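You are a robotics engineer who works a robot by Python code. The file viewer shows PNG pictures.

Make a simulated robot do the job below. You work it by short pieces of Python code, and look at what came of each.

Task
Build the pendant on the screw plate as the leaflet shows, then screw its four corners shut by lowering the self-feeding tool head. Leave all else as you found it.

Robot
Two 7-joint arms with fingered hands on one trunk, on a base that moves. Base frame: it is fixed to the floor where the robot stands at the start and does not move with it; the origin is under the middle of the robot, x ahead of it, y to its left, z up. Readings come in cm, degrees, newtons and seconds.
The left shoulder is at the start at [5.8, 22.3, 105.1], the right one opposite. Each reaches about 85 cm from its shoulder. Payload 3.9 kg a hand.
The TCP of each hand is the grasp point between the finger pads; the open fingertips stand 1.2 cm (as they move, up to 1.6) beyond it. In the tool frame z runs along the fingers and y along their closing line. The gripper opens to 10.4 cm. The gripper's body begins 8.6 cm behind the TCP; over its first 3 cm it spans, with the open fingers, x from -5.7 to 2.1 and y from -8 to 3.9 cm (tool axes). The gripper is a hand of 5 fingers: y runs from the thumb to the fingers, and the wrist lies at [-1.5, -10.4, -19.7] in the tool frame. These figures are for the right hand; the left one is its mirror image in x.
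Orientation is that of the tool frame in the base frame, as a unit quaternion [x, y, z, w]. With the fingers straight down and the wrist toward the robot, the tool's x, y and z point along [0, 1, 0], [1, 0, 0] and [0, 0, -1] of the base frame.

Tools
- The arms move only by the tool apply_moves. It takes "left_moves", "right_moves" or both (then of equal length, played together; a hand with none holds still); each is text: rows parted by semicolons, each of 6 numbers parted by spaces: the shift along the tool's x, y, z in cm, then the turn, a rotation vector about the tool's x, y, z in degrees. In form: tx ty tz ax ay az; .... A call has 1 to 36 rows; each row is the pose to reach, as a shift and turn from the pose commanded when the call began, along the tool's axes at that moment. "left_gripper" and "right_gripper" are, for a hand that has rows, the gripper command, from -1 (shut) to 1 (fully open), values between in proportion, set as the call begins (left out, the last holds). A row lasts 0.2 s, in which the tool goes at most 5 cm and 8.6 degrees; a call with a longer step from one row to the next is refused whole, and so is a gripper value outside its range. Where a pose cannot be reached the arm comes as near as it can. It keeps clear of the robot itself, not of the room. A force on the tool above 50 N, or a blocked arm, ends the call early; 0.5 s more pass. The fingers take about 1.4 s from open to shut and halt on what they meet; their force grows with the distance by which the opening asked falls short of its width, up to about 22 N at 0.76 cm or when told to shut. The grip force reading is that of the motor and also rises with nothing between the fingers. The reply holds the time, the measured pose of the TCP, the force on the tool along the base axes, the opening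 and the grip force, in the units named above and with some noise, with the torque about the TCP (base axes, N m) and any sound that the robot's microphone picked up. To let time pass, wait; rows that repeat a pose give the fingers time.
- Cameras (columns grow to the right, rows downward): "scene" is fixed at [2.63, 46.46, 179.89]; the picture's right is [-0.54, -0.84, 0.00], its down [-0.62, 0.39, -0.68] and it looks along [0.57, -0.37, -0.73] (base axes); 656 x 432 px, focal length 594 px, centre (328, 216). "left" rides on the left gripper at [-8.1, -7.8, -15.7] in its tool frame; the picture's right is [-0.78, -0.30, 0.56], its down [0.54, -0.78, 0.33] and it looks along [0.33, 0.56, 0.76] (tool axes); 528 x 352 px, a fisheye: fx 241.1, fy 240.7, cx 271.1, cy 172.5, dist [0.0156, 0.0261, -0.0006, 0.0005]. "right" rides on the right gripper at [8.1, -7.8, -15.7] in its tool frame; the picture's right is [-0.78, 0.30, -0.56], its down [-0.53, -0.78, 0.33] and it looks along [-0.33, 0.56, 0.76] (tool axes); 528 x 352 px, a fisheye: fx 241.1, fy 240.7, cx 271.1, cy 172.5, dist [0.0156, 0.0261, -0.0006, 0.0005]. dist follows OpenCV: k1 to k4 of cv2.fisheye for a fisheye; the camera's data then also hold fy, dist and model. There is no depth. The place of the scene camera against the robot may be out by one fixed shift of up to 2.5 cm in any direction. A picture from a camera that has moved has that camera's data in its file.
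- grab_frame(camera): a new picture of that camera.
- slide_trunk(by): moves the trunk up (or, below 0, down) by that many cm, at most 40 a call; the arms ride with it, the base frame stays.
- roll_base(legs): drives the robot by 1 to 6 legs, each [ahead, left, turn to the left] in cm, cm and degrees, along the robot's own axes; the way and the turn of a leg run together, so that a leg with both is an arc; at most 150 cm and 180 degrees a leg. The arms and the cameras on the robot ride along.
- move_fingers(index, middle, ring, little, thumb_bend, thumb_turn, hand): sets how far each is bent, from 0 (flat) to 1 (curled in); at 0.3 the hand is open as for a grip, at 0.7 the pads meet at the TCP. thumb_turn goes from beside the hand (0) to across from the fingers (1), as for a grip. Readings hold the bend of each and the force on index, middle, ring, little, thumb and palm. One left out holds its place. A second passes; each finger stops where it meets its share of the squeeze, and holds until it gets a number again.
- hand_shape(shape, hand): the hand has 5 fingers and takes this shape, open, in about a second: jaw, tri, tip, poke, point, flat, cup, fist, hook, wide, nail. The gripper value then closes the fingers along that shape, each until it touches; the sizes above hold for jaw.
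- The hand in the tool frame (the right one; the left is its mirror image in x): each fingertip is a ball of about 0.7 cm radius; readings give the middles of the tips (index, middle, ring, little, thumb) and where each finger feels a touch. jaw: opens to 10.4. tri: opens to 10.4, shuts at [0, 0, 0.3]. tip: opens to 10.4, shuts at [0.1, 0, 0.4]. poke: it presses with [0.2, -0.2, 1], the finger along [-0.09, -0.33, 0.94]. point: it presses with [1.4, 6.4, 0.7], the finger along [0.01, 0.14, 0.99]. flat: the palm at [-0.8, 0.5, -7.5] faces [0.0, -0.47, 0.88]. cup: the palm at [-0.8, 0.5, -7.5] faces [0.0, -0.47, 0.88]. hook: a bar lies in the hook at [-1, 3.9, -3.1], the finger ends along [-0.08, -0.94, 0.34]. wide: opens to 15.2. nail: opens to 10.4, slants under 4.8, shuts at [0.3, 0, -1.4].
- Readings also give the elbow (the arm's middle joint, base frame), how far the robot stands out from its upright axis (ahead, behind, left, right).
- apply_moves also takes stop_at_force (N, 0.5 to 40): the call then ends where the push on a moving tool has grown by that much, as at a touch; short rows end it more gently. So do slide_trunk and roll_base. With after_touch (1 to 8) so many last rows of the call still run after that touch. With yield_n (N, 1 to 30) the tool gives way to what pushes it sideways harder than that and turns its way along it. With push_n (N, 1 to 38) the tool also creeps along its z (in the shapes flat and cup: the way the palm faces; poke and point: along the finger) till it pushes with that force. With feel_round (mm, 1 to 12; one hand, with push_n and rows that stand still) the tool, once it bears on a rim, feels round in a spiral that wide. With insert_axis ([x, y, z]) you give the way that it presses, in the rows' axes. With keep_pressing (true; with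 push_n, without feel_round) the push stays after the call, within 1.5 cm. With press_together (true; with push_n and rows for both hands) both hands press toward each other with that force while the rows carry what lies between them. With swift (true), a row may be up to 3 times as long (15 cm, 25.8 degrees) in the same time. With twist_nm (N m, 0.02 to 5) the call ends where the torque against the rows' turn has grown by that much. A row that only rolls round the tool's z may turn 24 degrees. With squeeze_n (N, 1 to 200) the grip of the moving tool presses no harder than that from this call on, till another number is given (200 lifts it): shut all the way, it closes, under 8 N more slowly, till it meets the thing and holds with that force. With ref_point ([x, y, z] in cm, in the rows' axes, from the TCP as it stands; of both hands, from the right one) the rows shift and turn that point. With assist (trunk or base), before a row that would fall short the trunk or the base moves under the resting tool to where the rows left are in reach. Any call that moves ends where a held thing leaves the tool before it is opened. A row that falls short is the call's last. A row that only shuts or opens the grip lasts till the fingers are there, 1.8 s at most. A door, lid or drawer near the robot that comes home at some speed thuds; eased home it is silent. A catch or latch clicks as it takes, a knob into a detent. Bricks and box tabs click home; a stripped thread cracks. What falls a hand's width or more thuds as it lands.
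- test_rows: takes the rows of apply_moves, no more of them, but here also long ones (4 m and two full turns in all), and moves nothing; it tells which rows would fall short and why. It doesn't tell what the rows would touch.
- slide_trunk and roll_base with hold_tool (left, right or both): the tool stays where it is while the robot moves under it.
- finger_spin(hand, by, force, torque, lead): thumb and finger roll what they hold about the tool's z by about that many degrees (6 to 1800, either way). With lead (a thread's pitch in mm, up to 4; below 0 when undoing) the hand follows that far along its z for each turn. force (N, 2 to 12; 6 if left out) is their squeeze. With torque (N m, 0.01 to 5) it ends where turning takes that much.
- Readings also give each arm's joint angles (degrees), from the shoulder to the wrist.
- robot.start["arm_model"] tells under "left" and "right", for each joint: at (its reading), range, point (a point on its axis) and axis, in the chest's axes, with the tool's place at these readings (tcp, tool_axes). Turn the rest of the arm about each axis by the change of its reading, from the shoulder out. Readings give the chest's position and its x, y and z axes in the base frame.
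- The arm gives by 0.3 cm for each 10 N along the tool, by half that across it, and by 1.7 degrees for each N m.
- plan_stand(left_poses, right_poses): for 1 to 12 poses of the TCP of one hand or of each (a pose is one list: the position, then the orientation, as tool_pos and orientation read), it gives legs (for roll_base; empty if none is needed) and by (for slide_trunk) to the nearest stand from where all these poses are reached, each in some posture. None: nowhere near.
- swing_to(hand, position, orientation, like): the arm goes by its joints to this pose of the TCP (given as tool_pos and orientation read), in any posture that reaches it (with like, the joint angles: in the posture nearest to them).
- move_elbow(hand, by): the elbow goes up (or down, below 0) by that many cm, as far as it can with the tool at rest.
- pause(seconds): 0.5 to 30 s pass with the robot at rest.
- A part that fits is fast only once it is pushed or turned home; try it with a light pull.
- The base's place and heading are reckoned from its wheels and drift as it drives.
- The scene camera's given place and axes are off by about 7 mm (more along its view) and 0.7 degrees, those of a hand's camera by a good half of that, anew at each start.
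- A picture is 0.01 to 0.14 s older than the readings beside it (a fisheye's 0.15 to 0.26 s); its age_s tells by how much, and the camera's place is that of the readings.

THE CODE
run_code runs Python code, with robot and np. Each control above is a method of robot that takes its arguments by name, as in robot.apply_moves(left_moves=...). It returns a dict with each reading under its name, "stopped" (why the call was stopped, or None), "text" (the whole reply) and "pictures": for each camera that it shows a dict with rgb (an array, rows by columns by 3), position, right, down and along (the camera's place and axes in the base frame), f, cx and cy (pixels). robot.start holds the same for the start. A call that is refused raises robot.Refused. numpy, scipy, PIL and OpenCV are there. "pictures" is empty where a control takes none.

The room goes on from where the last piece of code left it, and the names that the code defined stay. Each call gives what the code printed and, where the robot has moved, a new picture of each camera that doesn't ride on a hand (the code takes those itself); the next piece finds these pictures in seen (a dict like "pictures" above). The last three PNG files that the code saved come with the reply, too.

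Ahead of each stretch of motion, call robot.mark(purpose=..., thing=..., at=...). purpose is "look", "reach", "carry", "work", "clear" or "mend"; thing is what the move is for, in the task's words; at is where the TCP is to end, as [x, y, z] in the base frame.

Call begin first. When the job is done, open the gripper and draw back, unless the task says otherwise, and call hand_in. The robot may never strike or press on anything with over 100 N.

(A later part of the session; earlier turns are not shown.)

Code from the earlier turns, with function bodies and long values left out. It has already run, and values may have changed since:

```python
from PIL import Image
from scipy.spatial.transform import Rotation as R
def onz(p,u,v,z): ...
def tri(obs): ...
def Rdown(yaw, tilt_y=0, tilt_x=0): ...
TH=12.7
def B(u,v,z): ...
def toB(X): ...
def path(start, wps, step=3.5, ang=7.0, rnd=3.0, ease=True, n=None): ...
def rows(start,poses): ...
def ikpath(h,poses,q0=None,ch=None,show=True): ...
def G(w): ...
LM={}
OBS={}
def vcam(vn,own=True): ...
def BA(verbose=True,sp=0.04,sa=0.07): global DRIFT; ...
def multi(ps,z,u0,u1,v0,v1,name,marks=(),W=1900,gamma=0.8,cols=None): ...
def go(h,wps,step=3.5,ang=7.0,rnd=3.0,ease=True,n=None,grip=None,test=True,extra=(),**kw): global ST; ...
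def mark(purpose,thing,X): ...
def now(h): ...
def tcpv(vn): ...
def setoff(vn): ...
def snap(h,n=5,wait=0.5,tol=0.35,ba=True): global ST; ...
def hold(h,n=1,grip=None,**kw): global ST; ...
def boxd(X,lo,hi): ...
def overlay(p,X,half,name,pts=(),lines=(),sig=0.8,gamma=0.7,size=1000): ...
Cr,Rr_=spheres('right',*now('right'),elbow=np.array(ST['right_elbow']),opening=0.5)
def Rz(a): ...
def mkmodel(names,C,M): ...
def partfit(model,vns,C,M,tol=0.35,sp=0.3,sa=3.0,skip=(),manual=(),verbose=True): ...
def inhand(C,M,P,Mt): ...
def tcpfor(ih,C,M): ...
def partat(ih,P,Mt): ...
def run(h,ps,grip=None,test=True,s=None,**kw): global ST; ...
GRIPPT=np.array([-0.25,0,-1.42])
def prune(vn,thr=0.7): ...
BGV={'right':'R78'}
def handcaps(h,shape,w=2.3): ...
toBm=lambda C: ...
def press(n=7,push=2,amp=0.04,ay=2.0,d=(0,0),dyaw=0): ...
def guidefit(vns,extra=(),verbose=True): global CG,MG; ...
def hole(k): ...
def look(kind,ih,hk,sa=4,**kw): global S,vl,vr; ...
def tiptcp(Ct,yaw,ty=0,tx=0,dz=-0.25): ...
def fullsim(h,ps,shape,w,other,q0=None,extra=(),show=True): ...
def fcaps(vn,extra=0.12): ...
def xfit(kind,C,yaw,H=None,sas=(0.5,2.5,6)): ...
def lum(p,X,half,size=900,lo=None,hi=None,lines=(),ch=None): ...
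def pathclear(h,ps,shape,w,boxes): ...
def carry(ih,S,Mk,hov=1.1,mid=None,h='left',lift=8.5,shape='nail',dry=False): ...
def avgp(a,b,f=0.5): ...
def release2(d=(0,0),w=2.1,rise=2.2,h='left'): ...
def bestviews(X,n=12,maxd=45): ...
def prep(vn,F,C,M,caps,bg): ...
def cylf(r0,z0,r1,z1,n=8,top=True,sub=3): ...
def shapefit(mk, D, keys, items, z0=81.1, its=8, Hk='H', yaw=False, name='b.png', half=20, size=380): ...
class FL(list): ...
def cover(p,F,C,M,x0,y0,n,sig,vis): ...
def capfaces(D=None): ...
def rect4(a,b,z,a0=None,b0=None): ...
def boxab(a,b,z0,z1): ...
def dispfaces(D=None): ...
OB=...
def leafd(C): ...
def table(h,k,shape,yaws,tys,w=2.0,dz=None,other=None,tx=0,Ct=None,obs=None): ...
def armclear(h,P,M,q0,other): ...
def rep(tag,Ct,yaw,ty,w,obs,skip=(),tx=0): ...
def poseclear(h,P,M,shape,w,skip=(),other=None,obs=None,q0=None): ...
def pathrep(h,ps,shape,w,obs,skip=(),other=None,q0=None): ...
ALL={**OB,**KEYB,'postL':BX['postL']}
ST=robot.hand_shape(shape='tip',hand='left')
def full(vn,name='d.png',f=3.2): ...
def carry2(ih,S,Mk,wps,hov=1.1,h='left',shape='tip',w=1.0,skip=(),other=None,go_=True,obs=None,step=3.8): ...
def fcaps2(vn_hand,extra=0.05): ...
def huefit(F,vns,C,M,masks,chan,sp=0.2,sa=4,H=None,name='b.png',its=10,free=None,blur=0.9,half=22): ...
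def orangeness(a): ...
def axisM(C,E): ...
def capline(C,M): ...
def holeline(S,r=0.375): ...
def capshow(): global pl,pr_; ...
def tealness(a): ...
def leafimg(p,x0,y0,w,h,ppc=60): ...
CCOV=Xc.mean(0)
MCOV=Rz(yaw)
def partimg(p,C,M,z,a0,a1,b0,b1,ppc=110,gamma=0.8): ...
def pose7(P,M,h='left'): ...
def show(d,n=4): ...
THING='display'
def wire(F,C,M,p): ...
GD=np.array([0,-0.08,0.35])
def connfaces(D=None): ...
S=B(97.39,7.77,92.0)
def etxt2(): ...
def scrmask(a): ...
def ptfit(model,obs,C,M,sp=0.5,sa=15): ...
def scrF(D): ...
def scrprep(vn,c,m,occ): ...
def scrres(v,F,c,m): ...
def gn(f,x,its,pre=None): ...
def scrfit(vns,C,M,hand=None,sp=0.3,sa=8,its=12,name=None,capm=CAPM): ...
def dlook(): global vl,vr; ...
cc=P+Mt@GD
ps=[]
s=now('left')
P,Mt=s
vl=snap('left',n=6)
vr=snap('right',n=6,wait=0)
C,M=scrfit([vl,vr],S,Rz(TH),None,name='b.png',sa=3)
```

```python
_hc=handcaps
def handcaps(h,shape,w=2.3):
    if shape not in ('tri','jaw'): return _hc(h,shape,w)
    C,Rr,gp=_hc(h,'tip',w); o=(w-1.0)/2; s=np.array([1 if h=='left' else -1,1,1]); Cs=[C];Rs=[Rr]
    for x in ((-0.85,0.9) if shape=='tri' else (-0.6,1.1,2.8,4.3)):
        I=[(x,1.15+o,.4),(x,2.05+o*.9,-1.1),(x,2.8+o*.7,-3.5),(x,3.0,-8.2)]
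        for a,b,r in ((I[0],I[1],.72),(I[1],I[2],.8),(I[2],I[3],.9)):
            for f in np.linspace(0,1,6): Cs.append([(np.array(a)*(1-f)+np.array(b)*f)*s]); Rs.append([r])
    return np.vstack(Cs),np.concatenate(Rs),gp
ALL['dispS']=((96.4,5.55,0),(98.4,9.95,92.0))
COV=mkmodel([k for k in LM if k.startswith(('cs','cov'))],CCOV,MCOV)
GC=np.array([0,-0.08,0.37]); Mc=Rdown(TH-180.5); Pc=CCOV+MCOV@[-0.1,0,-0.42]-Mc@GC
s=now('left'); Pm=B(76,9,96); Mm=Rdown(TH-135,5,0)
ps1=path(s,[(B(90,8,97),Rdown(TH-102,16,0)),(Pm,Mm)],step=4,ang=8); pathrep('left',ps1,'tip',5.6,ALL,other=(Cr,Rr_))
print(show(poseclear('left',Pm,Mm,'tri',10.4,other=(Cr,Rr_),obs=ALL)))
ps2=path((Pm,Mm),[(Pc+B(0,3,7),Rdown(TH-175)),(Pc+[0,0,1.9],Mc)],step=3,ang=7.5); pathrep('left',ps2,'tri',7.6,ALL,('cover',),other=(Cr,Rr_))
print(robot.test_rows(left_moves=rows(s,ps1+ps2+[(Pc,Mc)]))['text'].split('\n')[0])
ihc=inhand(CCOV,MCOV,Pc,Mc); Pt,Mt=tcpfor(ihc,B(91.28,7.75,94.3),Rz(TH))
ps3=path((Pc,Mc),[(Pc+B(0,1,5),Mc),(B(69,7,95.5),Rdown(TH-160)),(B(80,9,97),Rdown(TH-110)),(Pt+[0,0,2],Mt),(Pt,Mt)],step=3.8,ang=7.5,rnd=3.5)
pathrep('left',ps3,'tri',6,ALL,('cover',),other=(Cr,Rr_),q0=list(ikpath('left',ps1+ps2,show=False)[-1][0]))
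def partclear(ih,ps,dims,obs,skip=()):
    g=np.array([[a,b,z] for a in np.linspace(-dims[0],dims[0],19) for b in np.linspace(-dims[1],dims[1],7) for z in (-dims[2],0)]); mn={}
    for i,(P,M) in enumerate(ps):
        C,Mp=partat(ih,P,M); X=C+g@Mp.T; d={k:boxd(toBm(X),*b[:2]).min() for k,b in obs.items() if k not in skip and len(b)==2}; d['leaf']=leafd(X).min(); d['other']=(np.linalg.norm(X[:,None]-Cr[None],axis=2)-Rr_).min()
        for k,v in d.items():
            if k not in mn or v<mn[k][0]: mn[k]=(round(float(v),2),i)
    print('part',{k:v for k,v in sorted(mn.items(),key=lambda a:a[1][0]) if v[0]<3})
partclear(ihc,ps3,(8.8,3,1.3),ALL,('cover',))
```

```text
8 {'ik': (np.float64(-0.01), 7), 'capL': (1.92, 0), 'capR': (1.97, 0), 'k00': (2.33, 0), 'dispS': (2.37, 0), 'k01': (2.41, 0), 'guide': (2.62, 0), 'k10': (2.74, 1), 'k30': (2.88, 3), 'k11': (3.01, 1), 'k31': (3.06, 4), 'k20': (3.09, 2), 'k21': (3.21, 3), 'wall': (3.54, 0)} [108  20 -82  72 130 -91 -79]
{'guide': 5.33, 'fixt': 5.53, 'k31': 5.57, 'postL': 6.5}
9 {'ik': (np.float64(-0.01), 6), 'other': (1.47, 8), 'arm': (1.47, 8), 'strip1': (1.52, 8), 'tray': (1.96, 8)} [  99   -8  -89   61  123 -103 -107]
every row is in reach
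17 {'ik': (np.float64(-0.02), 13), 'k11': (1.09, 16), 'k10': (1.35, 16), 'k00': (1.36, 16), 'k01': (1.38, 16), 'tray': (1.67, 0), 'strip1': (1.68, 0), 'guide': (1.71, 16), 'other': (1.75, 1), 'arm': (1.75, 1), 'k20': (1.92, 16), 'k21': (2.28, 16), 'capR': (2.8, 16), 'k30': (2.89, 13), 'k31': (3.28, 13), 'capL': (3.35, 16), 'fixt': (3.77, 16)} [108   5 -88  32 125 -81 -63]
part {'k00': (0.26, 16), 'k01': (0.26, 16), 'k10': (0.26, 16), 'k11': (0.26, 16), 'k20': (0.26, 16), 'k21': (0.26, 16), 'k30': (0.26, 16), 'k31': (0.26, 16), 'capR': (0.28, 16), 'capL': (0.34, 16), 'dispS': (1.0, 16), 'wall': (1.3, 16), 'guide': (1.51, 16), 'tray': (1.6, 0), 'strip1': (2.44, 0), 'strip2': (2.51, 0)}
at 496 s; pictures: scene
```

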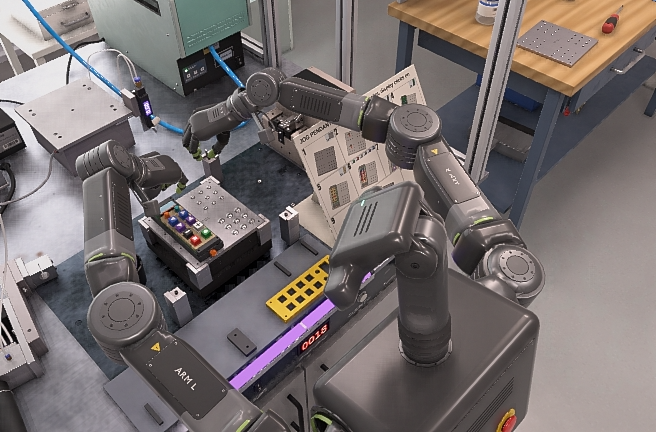

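```python
THING='yellow cover'
mark('reach',THING,Pc)
run('left',ps1,s=s)
ST=robot.hand_shape(shape='tri',hand='left')
run('left',ps2,s=(Pm,Mm),grip=G(7.5))
vl=snap('left',n=5); print(ST['left_fingertips'])
full(vl)
P,M=tcpv(vl); print('err',toB(P-Pc))
```

```text
left t 498.1 B [75.89  9.01 95.89] yaw -134.8 zax [ 0.07 -0.06 -1.  ] F [-0.61  0.03 -0.4 ] T [-0.01  0.03  0.  ] w 5.67 gf 0.0 ff [0.1, 0.1, 0.1, 0.1, 0.0, 0.1]
   q [107.9, 21.1, -82.3, 73.8, 129.6, -90.0, -78.7] elbow [ 63.43  39.34 109.61] tips [0.02, 3.52, 0.46] [0.04, -3.58, 0.22] stopped: None
left t 501.5 B [66.91 -3.6  84.06] yaw 179.6 zax [-0.  0. -1.] F [0.26 0.25 0.  ] T [-0.01  0.02 -0.01] w 7.71 gf 0.1 ff [0.1, 0.0, 0.0, 0.0, 0.0, 0.0]
   q [98.6, -8.2, -90.0, 61.3, 124.1, -101.8, -106.9] elbow [ 64.59  22.44 104.12] tips [-0.89, 4.47, 0.4] [0.0, -4.53, 0.25] stopped: None
L209 landmarks 12 TCP [66.81 -3.55 84.11] yaw 179.63 zax [-0.0016, 0.0001] VD [ 0.04 -0.04 -0.01 -0.01 -0.01 -0.  ] F [-0.38  0.6  -0.1 ] w 7.71
[[-0.89, 4.47, 0.4], [0.93, 4.56, 0.41], [2.53, -0.67, -5.55], [3.61, -0.72, -6.13], [0.0, -4.53, 0.25]]
err [-0.09 -0.18  1.77]
at 502 s; pictures: scene, d.png
```

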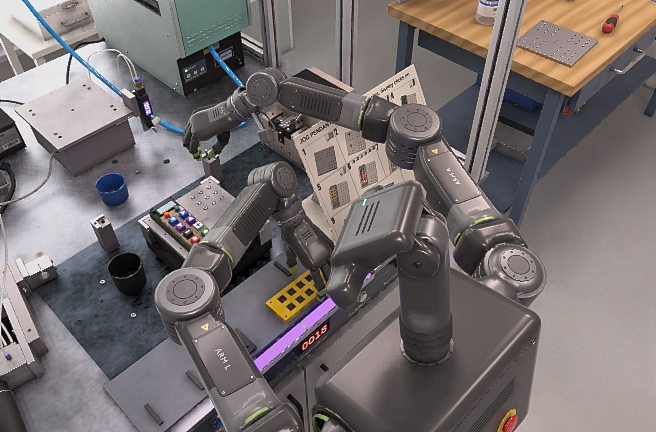

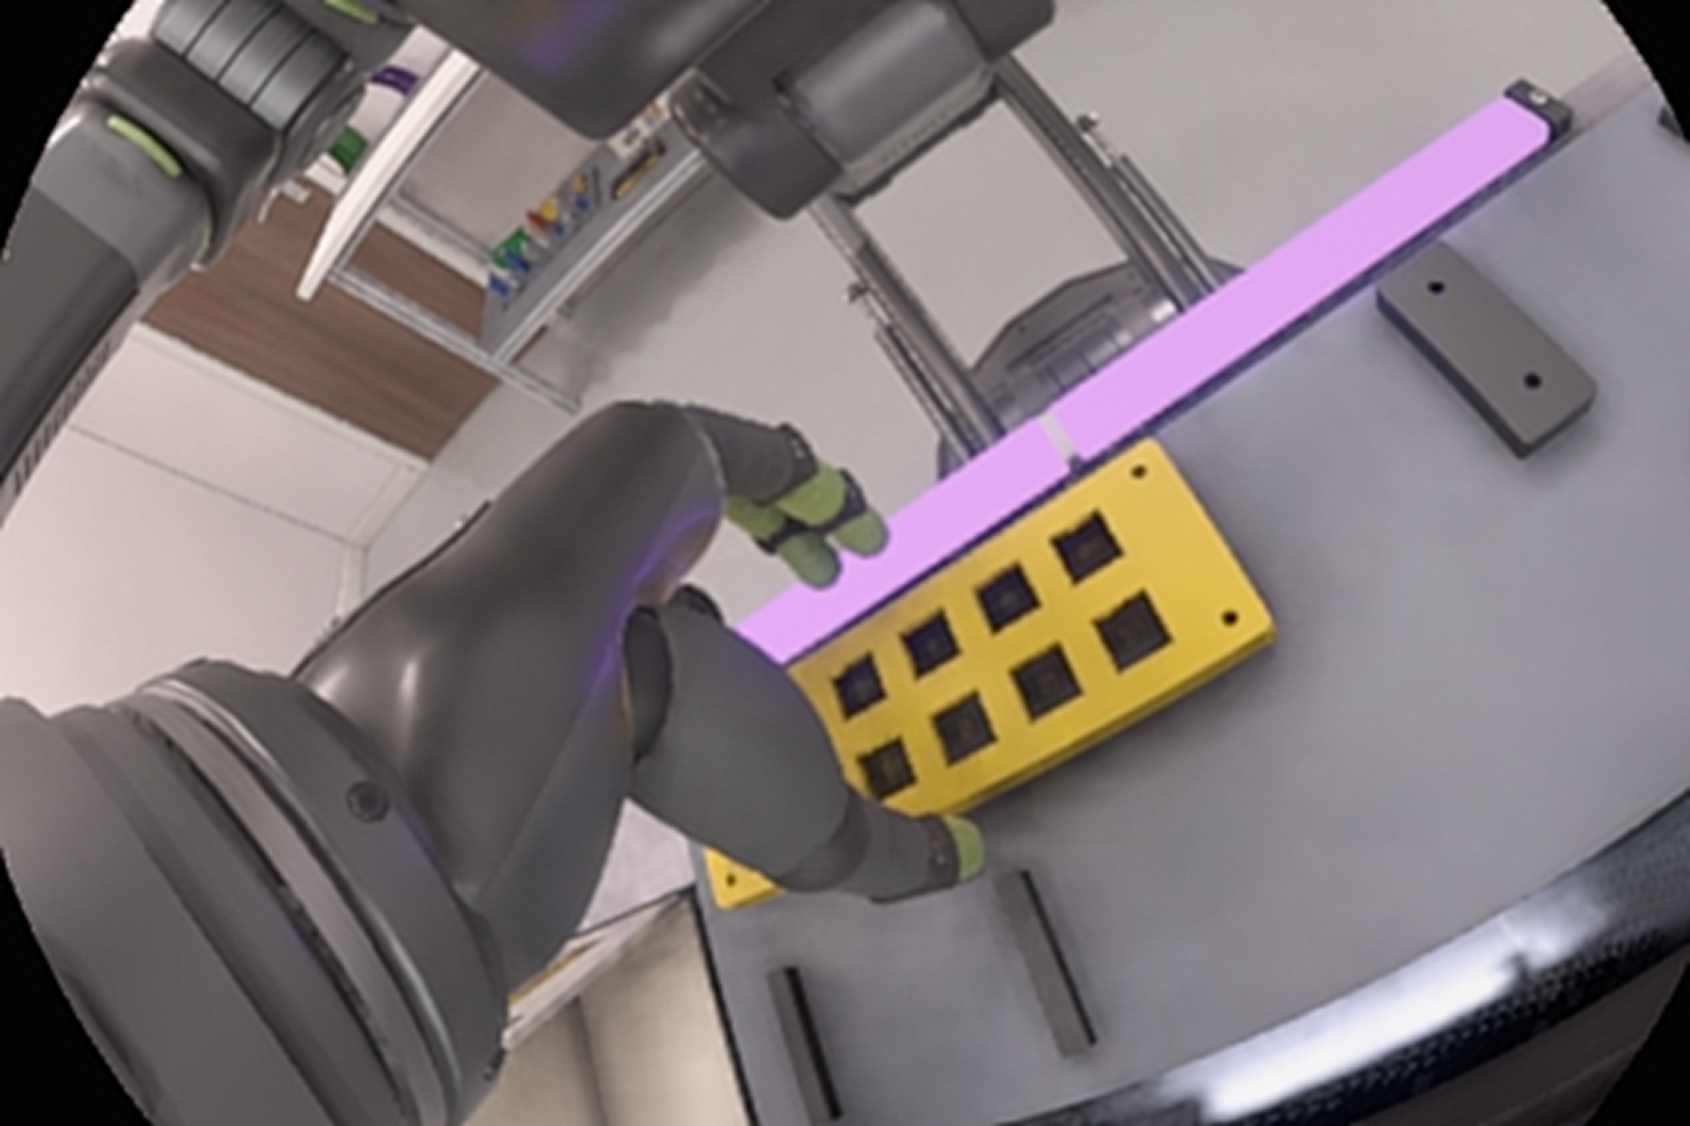

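```python
X,er=tri([(vcam('L157'),1668/3.4-.35,770/3.4-.35),(vcam(vl),1540/3.2-.35,97/3.2-.35)]); print('lamp bolt',toB(X),er)
print('lamp edges',[toB(onz(vcam(vl),u/3.2,v/3.2,X[2])) for u,v in ((1045,418),(1072,460))])
print('cover side', [toB(onz(vcam(vl),1272/3.2,632/3.2,82.38))])
multi([vcam(v) for v in (vl,'L179','L180')],81.3,58,66,-9,3,'b.png')
```

```text
lamp bolt [61.37 22.69 81.38] [array([-0.6, -0.4]), array([-0.5, -0.1])]
lamp edges [array([60.89,  3.17, 81.38]), array([62.67,  3.17, 81.38])]
cover side [array([70.21,  5.19, 82.38])]
at 502 s; pictures: b.png
```

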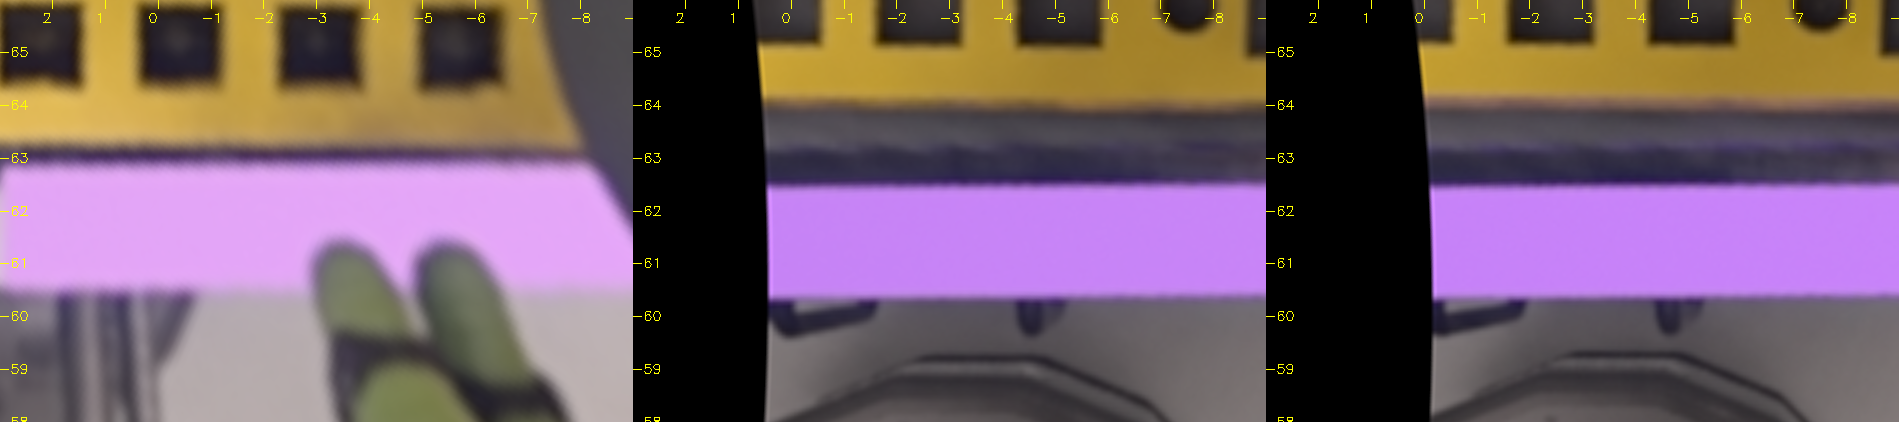

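```python
Pc=Pc+[0,0,0.02]
go('left',[(Pc,Mc)],step=0.35,rnd=0.1,ease=False,stop_at_force=2.5,grip=G(6.8))
hold('left',1,grip=-1,squeeze_n=10)
for k in COV: LM[k]['gone']=True
vl=snap('left',n=5,wait=0.6); print(ST['left_finger forces'],ST['left_fingertips'],ST.get('left_touch'),ST['left_mean force'])
C,M=partfit(COV,[vl],CCOV,MCOV,sa=1.0); ih=inhand(C,M,*tcpv(vl)); print(ih[0])
```

```text
left t 503.6 B [67.01 -3.29 82.24] yaw 179.6 zax [-0. -0. -1.] F [ 0.44 -0.31  0.  ] T [ 0.04 -0.01 -0.01] w 6.69 gf 0.0 ff [0.0, 0.0, 0.1, 0.0, 0.0, 0.1]
   q [96.9, -8.1, -90.6, 60.9, 122.5, -101.0, -108.0] elbow [ 64.88  22.75 103.35] tips [-0.96, 4.09, 0.47] [-0.04, -4.16, 0.36] stopped: None
["left joints allow a turn about the tool's z of: [70.0, -260.0]"]
left t 505.0 B [67.01 -3.29 82.27] yaw 179.6 zax [-0. -0. -1.] F [-0.47 -0.71  0.8 ] T [-0.01 -0.02  0.  ] w 5.47 gf 10.9 ff [4.6, 4.8, 0.1, 0.1, 9.2, 0.1]
   q [96.9, -8.1, -90.6, 60.9, 122.5, -101.0, -107.9] elbow [ 64.88  22.75 103.35] tips [-0.86, 3.51, 0.44] [0.06, -3.52, 0.3] stopped: None
L210 landmarks 1 TCP [66.97 -3.31 82.32] yaw 179.61 zax [-0.0011, -0.0003] VD [-0.03 -0.03  0.02 -0.    0.01  0.01] F [-0.84  0.81  0.5 ] w 5.43
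[5.2, 4.8, 0.0, 0.0, 9.7, 0.1] [[-0.86, 3.51, 0.44], [0.93, 3.53, 0.39], [2.53, -0.57, -6.46], [3.58, -0.71, -6.91], [0.06, -3.52, 0.3]] [[-0.91, 2.98, 0.37], [0.98, 3.01, 0.42], None, None, [-0.05, -3.01, 0.36]] [-0.26, 0.03, 0.22]
[('L210', 'cs00', 0.0), ('L210', 'cs01', 0.1), ('L210', 'cs10', 0.1), ('L210', 'cs11', 0.2), ('L210', 'cs20', 0.1), ('L210', 'cs21', 0.1), ('L210', 'covA', 0.0), ('L210', 'covB', 0.1), ('L210', 'covC', 0.1)]
part [66.97 -3.42 82.31] yaw -90.52, slope along a -0.06, along b -0.11 sd [0.02 0.02 0.04 0.44 0.58 0.17]
[ 0.11 -0.    0.01]
at 506 s; pictures: scene
```

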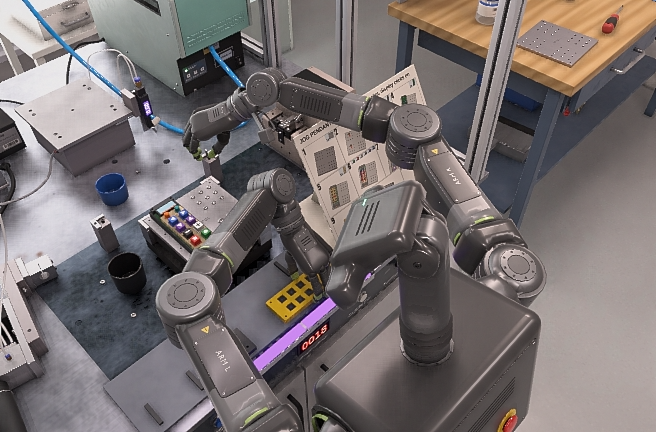

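```python
for k in ('HhsFL','HhsNL','HhsFR','HhsNR'): LM[k]['gone']=True
OB.pop('cover'); ALL.pop('cover')
S=B(91.29,7.74,92.2); Pt,Mt=tcpfor(ih,S+[0,0,2.1],Rz(TH)); s=now('left'); P,M=s
ps3=[(P+[0,0,0.5],M)]+path((P+[0,0,0.5],M),[(P+B(0,1,5),M),(B(69,7,95.5),Rdown(TH-160)),(B(80,9,97),Rdown(TH-110)),(Pt+[0,0,2],Mt),(Pt+[0,0,0.5],Mt)],step=3.6,ang=7.0,rnd=3.5)+[(Pt+[0,0,0.2],Mt),(Pt,Mt)]
pathrep('left',ps3,'tri',5.5,ALL,other=(Cr,Rr_)); partclear(ih,ps3,(8.8,3,1.3),ALL)
mark('carry',THING,Pt-[0,0,2.1]); run('left',ps3,s=s)
def covlook(sa=1.5):
    global vl,vr,ih
    vl=snap('left',n=5); vr=snap('right',n=5,wait=0)
    if prune(vl)+prune(vr): BA(False,0.06,0.06); setoff(vl)
    print(list(OBS[vl]),list(OBS[vr]),ST['left_finger forces'],ST['left_mean force'])
    C,M=partfit(COV,[vl,vr],*partat(ih,*tcpv(vl)),sa=sa,skip=[k for k in COV if k.startswith(('cs','covR'))]); ih=inhand(C,M,*tcpv(vl)); print('in hand',ih[0])
    sq=[C+np.vstack([rect4(.75,.75,0),[[.75,.75,0]]])@M.T+M@(COV[k]['x']*[1,1,0]) for k in COV if k.startswith('cs')]; ol=[C+np.vstack([rect4(8.8,3,0),[[8.8,3,0]]])@M.T]
    Image.fromarray(np.hstack([overlay(vcam(v),C,115 if v[0]=='L' else 95,None,lines=sq+ol,pts=[C+M@COV[k]['x'] for k in ('covA','covB','covC','covD')],gamma=0.7,size=950) for v in (vl,vr)])).save('b.png')
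    return C,M
C,M=covlook()
```

```text
21 {'ik': (np.float64(-0.02), 1), 'tray': (0.53, 0), 'k11': (0.99, 20), 'strip1': (1.12, 0), 'k10': (1.13, 20), 'k00': (1.14, 20), 'k01': (1.3, 20), 'other': (1.6, 1), 'arm': (1.6, 1), 'guide': (1.72, 20), 'k20': (1.75, 20), 'k21': (2.22, 20), 'capR': (2.65, 20), 'k30': (2.84, 15), 'k31': (3.2, 15), 'capL': (3.3, 20), 'fixt': (3.83, 20)} [108   6 -89  33 126 -80 -63]
part {'k00': (0.26, 20), 'k01': (0.26, 20), 'k10': (0.26, 20), 'k11': (0.26, 20), 'k20': (0.26, 20), 'k21': (0.26, 20), 'k30': (0.26, 20), 'k31': (0.26, 20), 'capR': (0.28, 20), 'capL': (0.34, 20), 'tray': (0.39, 0), 'dispS': (1.0, 20), 'wall': (1.3, 20), 'guide': (1.51, 20), 'strip1': (2.23, 0), 'strip2': (2.3, 0), 'leaf': (2.78, 0)}
left t 510.3 B [91.39  7.69 94.58] yaw -89.8 zax [ 0.01 -0.   -1.  ] F [ 0.15 -0.24 -1.1 ] T [-0.01  0.02  0.01] w 5.43 gf 10.6 ff [4.9, 4.7, 0.1, 0.0, 9.7, 0.0]
   q [108.4, 5.8, -88.9, 33.6, 125.4, -79.8, -62.3] elbow [ 64.82  30.75 110.21] tips [-0.86, 3.51, 0.44] [0.06, -3.52, 0.3] stopped: None
L211 landmarks 5 TCP [91.3   7.75 94.48] yaw -89.90 zax [0.0094, 0.0004] VD [ 0.11  0.07 -0.02  0.03 -0.03 -0.02] F [-0.64  0.35 -1.4 ] w 5.43
R212 landmarks 1 TCP [100.69  -5.64  96.23] yaw 63.43 zax [0.338, 0.0628] VD [ 0.05  0.04  0.01  0.02 -0.02  0.01] F [-0.33  0.79  0.1 ] w 1.15
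['cNL', 'cNR', 'cFL', 'e0', 'hold1'] ['cFR'] [5.0, 4.8, 0.1, 0.1, 9.6, 0.0] [0.39, 0.13, -1.02]
[('L211', 'covA', 0.2), ('L211', 'covB', 0.1), ('L211', 'covC', 0.1), ('R212', 'covB', 0.3), ('R212', 'covC', 0.0), ('R212', 'covD', 0.0)]
part [91.43  7.75 94.46] yaw 0.01, slope along a -0.22, along b 0.00 sd [0.01 0.02 0.02 0.52 0.25 0.11]
in hand [ 0.14 -0.    0.02]
at 511 s; pictures: scene, b.png
```

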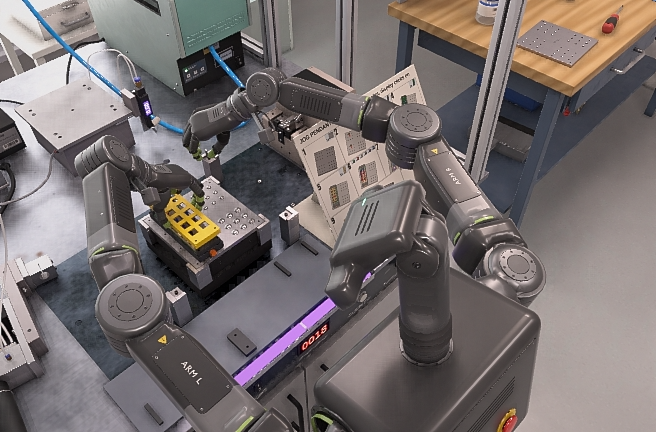

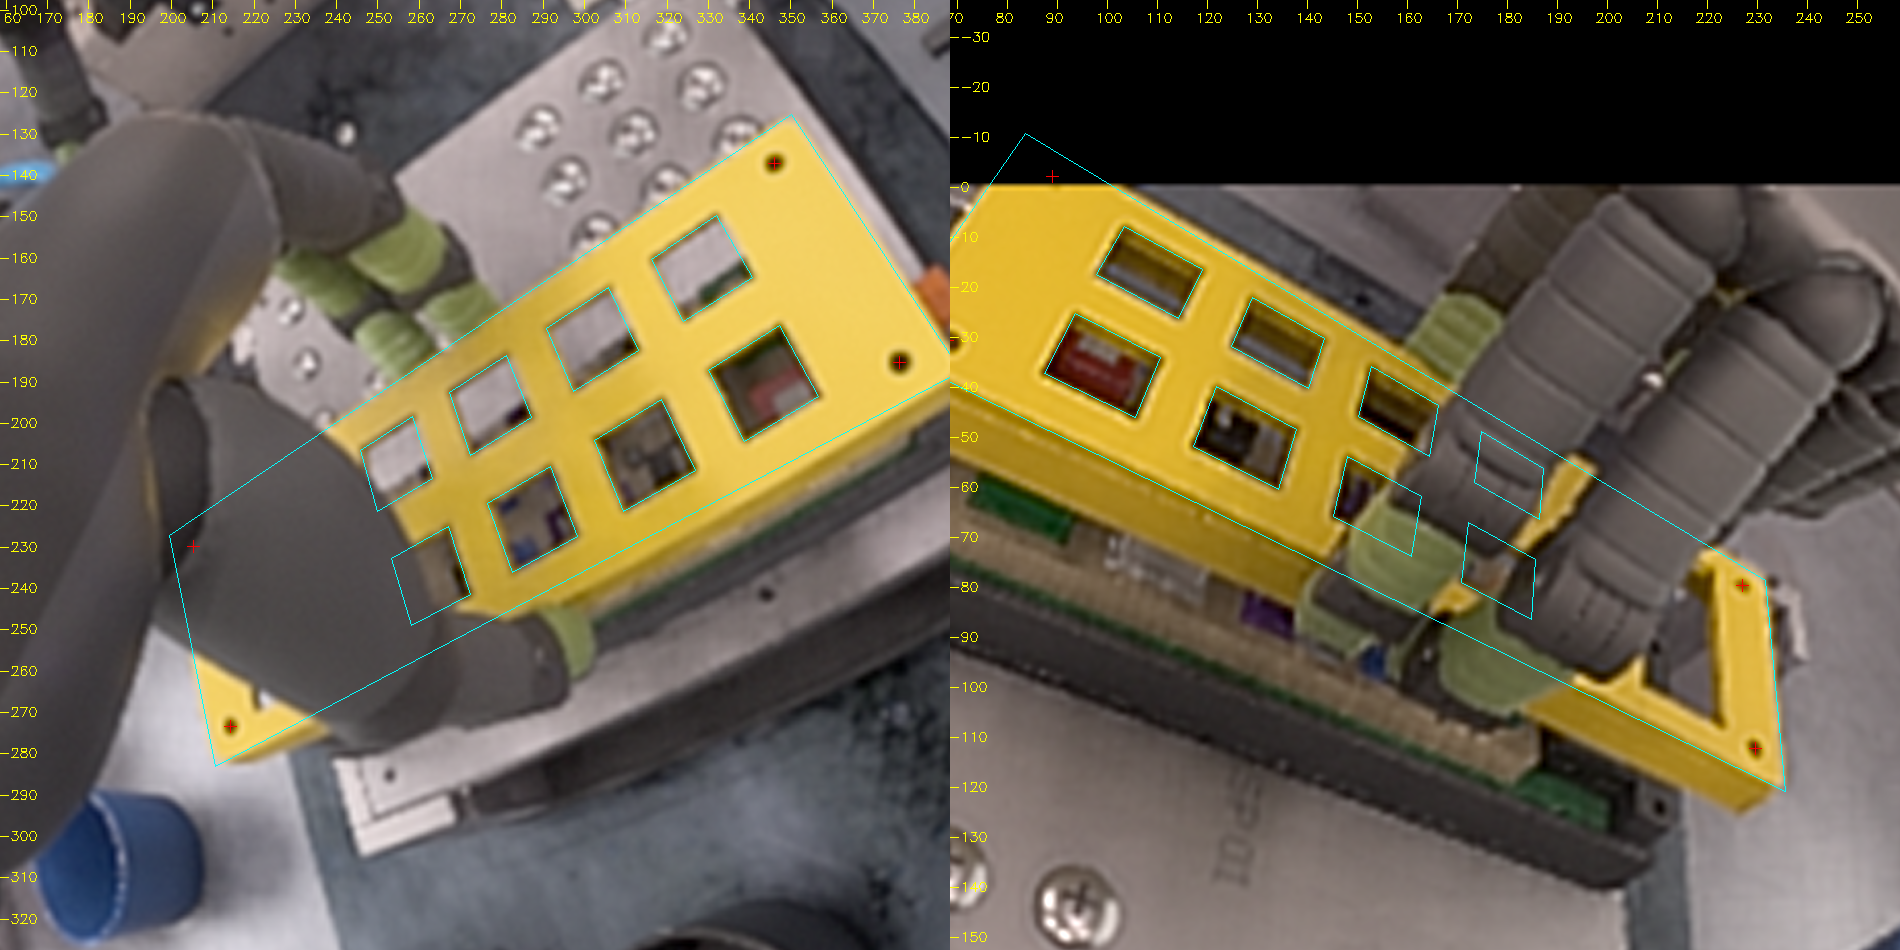

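```python
import inspect
print(THING, GRIPPT)
C,M=partat(ih,*tcpv(vl))
print(toB(C), toB(S))
P,Mt=tcpv(vl)
mark('carry',THING,P+(S-C))
d=S-C; d[2]=93.45-C[2]
run('left',[(P+d*[0.7,0.7,0.45],Mt),(P+d*[1,1,0.85],Mt),(P+d,Mt)],s=(P,Mt),stop_at_force=4)
C,M=covlook()
print(toB(C))
```

```text
yellow cover [-0.25  0.   -1.42]
[91.43  7.75 94.46] [91.29  7.74 92.2 ]
left t 511.7 B [91.11  7.79 93.41] yaw -89.8 zax [ 0.01 -0.   -1.  ] F [-0.18 -0.78 -1.  ] T [-0.02  0.02  0.  ] w 5.43 gf 10.3 ff [5.0, 4.7, 0.1, 0.1, 9.7, 0.1]
   q [107.5, 7.0, -88.9, 36.2, 124.8, -78.3, -61.5] elbow [ 65.15  31.73 109.6 ] tips [-0.86, 3.51, 0.44] [0.06, -3.52, 0.3] stopped: None
L213 landmarks 5 TCP [91.09  7.72 93.44] yaw -89.90 zax [0.0091, 0.0007] VD [ 0.05 -0.03  0.03 -0.    0.01  0.01] F [-0.5 -0.4  0.9] w 5.43
R214 landmarks 1 TCP [100.69  -5.63  96.23] yaw 63.44 zax [0.338, 0.0629] VD [ 0.05  0.03  0.01  0.01 -0.02  0.01] F [-0.38  0.6   0.2 ] w 1.15
['cNL', 'cNR', 'cFL', 'e0', 'hold1'] ['cFR'] [5.0, 4.8, 0.0, 0.1, 9.7, 0.1] [0.05, 0.18, -0.47]
[('L213', 'covA', 0.2), ('L213', 'covB', 0.1), ('L213', 'covC', 0.2), ('R214', 'covA', 0.2), ('R214', 'covB', 0.3), ('R214', 'covC', 0.1), ('R214', 'covD', 0.1)]
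part [91.23  7.72 93.43] yaw 0.02, slope along a -0.18, along b -0.06 sd [0.01 0.02 0.02 0.4  0.17 0.11]
in hand [ 0.14 -0.01  0.01]
[91.23  7.72 93.43]
at 512 s; pictures: scene, b.png
```

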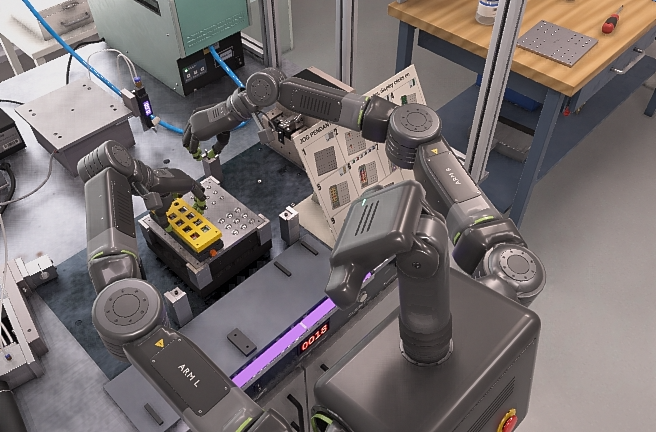

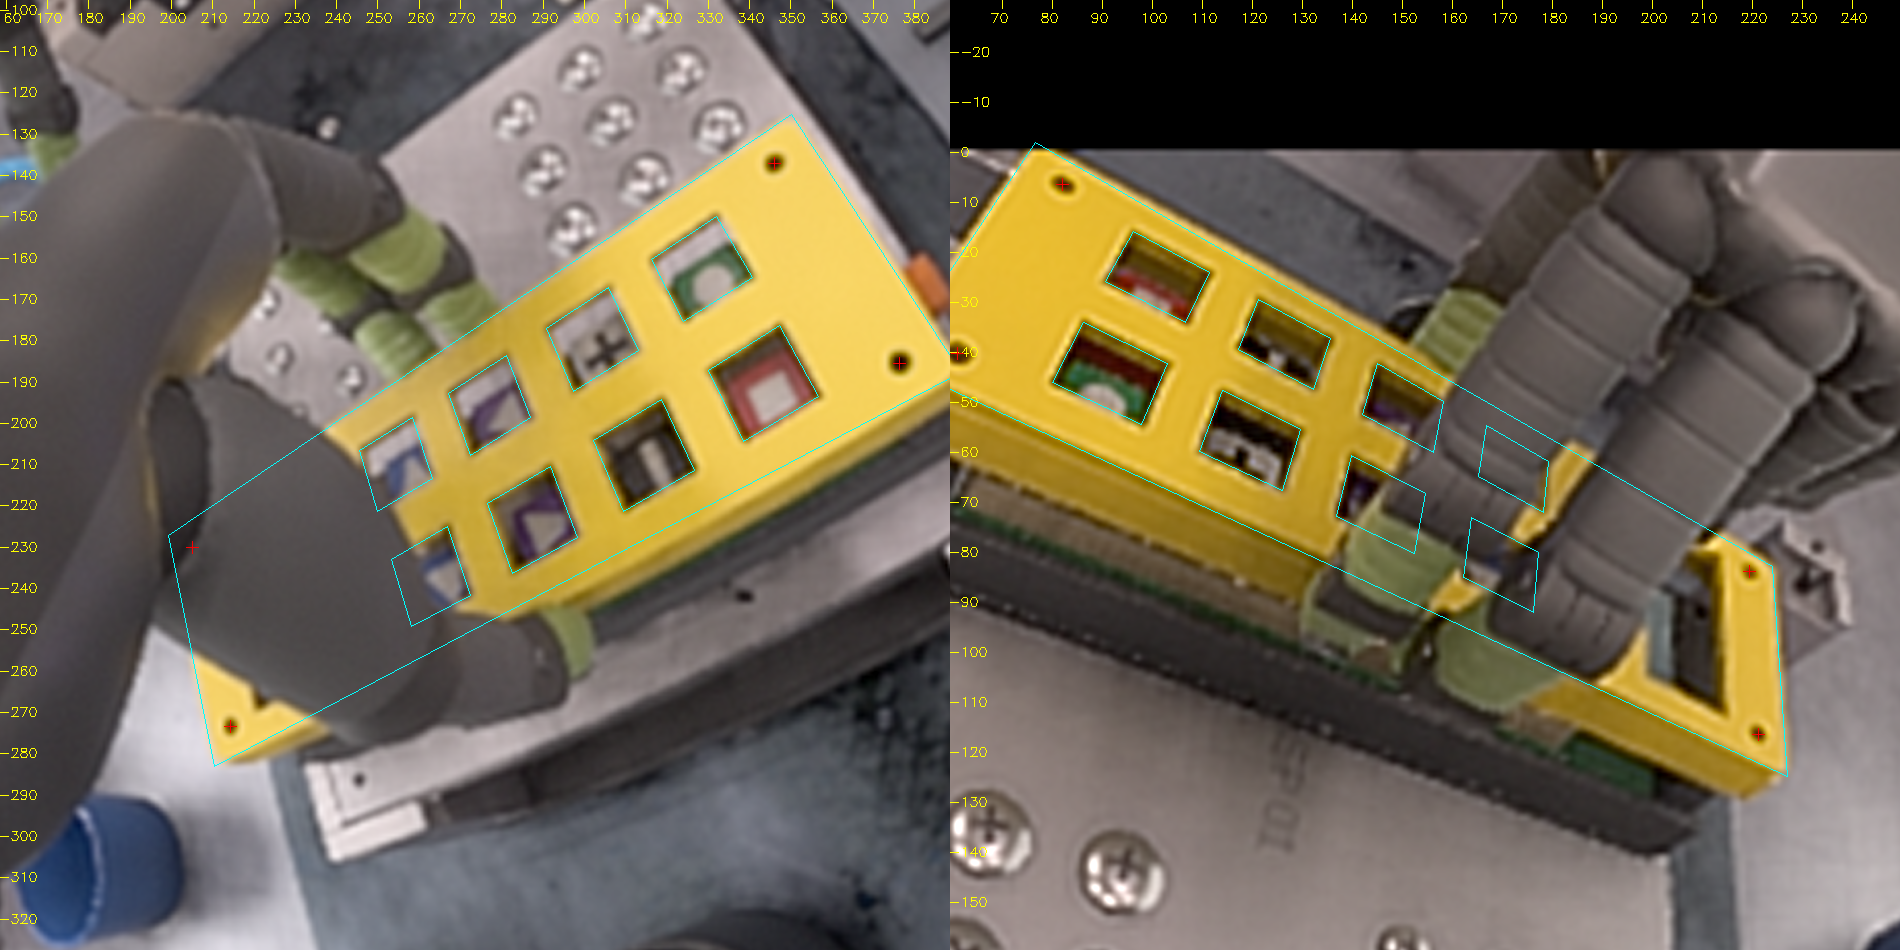

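```python
P,Mt=tcpv(vl)
d=S-C
mark('carry',THING,P+d)
ps=[(P+d*[1,1,0]+[0,0,-0.08],Mt)]+[(P+d*[1,1,0]+[0,0,-z],Mt) for z in (0.25,0.45,0.7,0.95,1.15)]
run('left',ps,s=(P,Mt),stop_at_force=3)
print(etxt2())
C,M=covlook()
```

```text
left t 514.0 B [91.22  7.78 92.76] yaw -89.8 zax [ 0.01  0.   -1.  ] F [ 0.04  0.2  -1.  ] T [-0.01 -0.03 -0.02] w 5.44 gf 10.0 ff [4.6, 5.3, 0.1, 0.1, 10.0, 0.0]
   q [106.8, 7.1, -88.6, 36.6, 124.2, -77.9, -61.5] elbow [ 65.18  31.29 108.95] tips [-0.86, 3.51, 0.44] [0.06, -3.52, 0.3] stopped: stopped in row 6 (left hand): the force on the tool changed by as much as was asked; the commanded pose now lies on the row's line, as far along as the tool got
["stopped in row 6 (left hand): the force on the tool changed by as much as was asked; the commanded pose now lies on the row's line, as far along as the tool got"]
["stopped in row 6 (left hand): the force on the tool changed by as much as was asked; the commanded pose now lies on the row's line, as far along as the tool got"]
None
L215 landmarks 4 TCP [91.12  7.73 92.88] yaw -89.92 zax [0.0098, 0.0004] VD [ 0.   -0.03 -0.   -0.02 -0.   -0.01] F [-0.48 -0.3  -1.2 ] w 5.44
R216 landmarks 1 TCP [100.7   -5.62  96.23] yaw 63.44 zax [0.3384, 0.062] VD [ 0.03  0.02  0.    0.01 -0.01  0.01] F [-0.06 -0.7  -0.4 ] w 1.15
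['cNL', 'cNR', 'cFL', 'e0'] ['cFR'] [4.6, 5.4, 0.0, 0.0, 9.9, 0.0] [-0.55, 0.11, -1.11]
[('L215', 'covA', 0.5), ('L215', 'covB', 0.3), ('L215', 'covC', 0.1), ('R216', 'covA', 0.4), ('R216', 'covB', 0.4), ('R216', 'covC', 0.0), ('R216', 'covD', 0.1)]
part [91.29  7.7  92.86] yaw -0.19, slope along a 1.81, along b 0.28 sd [0.02 0.02 0.02 0.45 0.2  0.12]
in hand [0.17 0.03 0.02]
at 515 s; pictures: scene, b.png
```

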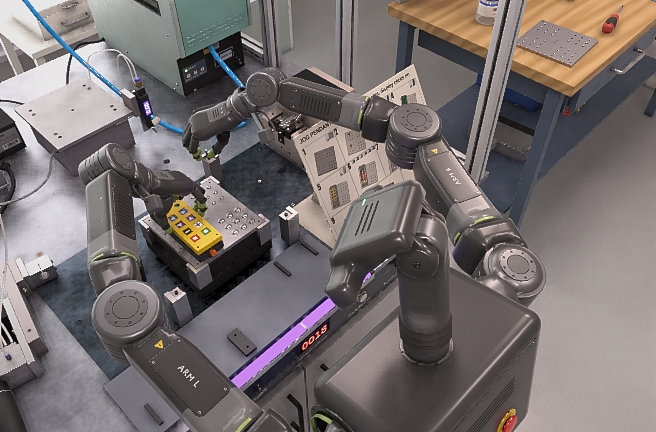

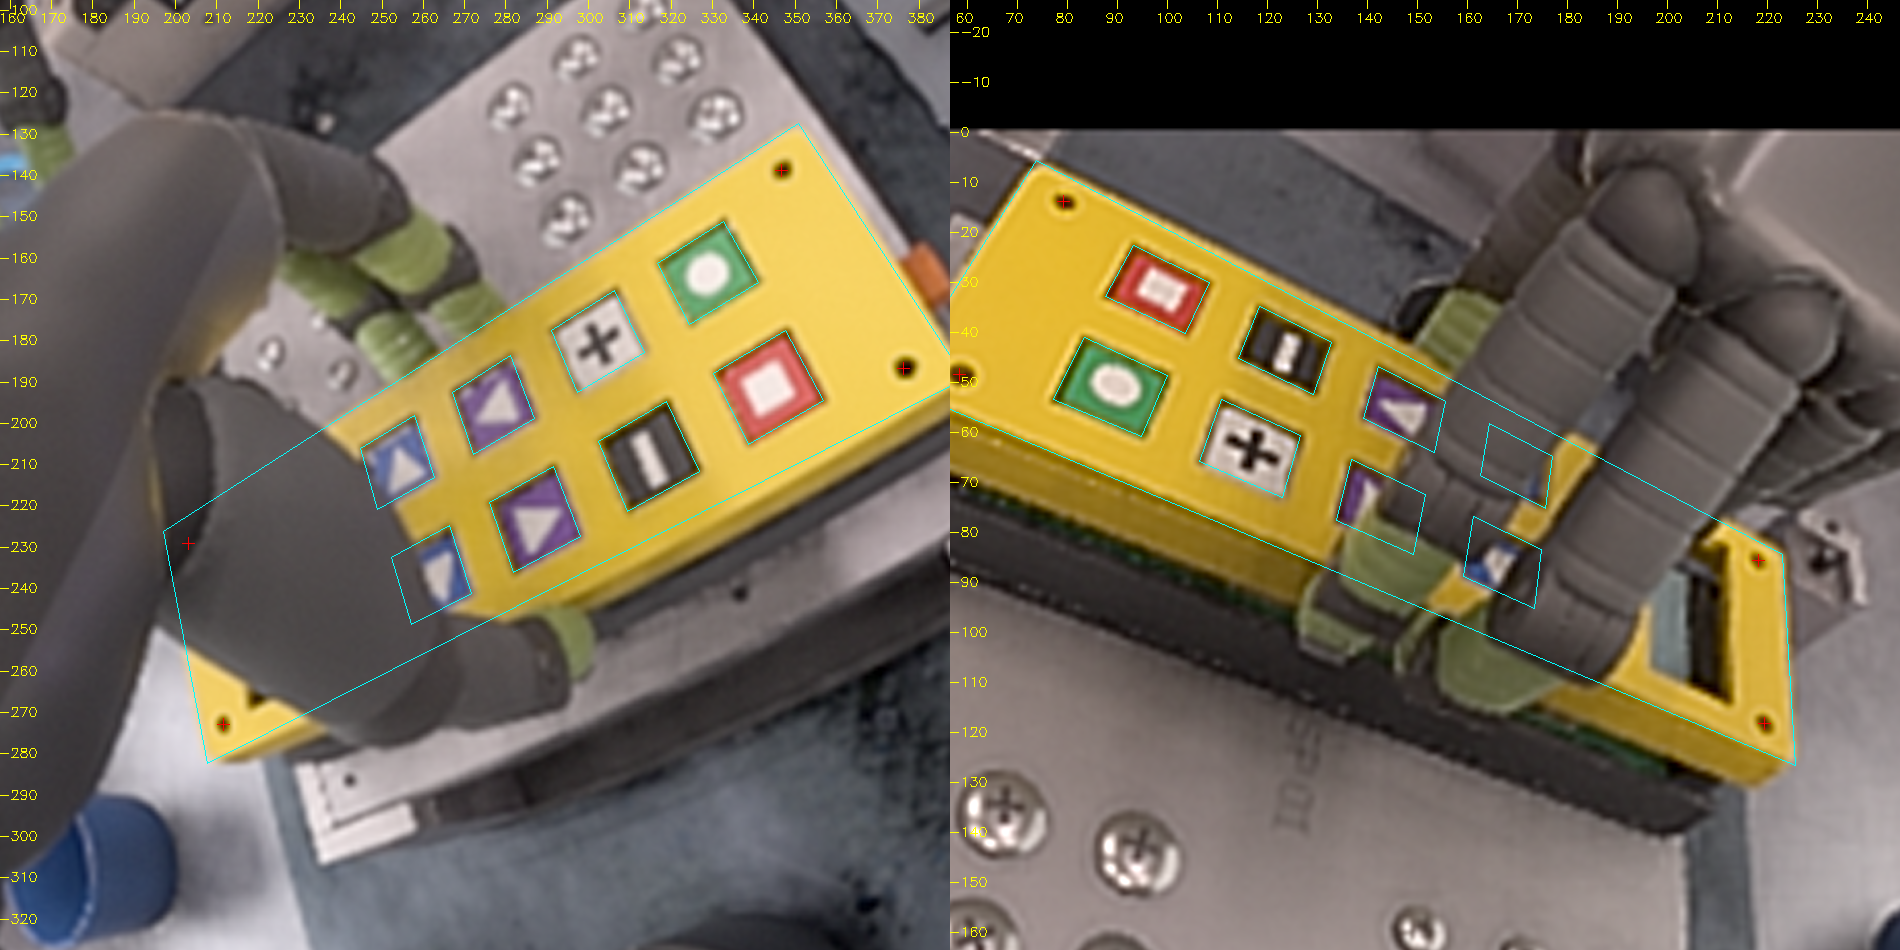

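```python
print({k:(np.round(COV[k]['x'],2)) for k in COV})
ims=[]
for v,c,r in ((vr,C+M@[6.5,-1,-0.5],45),(vl,C+M@[6.5,2,-0.5],45),(vr,C+M@[-3,-3,-1],70),(vl,C+M@[-5,3,-1],80)):
    ims.append(overlay(vcam(v),c,r,None,lines=[],pts=[],gamma=0.6,size=800))
Image.fromarray(np.vstack([np.hstack(ims[:2]),np.hstack(ims[2:])])).save('a.png')
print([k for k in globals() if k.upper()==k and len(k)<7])
```

```text
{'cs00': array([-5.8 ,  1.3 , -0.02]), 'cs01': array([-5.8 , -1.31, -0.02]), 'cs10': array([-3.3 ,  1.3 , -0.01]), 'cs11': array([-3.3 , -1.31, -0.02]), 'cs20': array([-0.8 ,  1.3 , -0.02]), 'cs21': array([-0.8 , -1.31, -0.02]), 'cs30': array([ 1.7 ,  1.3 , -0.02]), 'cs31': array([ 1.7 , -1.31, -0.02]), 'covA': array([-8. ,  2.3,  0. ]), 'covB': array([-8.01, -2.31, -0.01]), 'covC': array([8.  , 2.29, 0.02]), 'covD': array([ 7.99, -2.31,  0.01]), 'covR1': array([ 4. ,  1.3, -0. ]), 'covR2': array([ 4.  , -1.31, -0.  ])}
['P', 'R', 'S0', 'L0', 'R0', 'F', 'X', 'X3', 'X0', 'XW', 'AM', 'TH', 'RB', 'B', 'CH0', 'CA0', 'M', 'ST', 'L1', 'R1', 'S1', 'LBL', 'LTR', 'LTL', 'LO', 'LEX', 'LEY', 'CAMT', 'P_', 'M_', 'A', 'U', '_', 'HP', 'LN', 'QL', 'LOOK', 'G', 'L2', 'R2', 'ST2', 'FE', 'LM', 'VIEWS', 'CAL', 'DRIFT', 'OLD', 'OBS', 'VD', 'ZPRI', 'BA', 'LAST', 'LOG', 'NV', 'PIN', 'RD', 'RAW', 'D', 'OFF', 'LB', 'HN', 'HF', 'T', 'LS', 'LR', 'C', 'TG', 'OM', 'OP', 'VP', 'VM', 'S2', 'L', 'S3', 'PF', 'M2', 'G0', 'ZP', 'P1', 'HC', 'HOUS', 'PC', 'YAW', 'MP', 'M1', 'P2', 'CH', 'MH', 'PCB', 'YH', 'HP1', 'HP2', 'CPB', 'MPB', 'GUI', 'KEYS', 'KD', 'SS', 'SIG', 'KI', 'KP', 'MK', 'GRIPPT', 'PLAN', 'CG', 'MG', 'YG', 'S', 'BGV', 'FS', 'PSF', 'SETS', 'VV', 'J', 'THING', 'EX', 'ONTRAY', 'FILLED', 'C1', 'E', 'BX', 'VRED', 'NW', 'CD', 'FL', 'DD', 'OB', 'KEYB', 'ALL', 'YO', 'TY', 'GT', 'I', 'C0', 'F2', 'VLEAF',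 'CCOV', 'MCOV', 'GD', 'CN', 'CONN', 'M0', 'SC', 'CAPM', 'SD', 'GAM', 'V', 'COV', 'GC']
at 515 s; pictures: a.png
```

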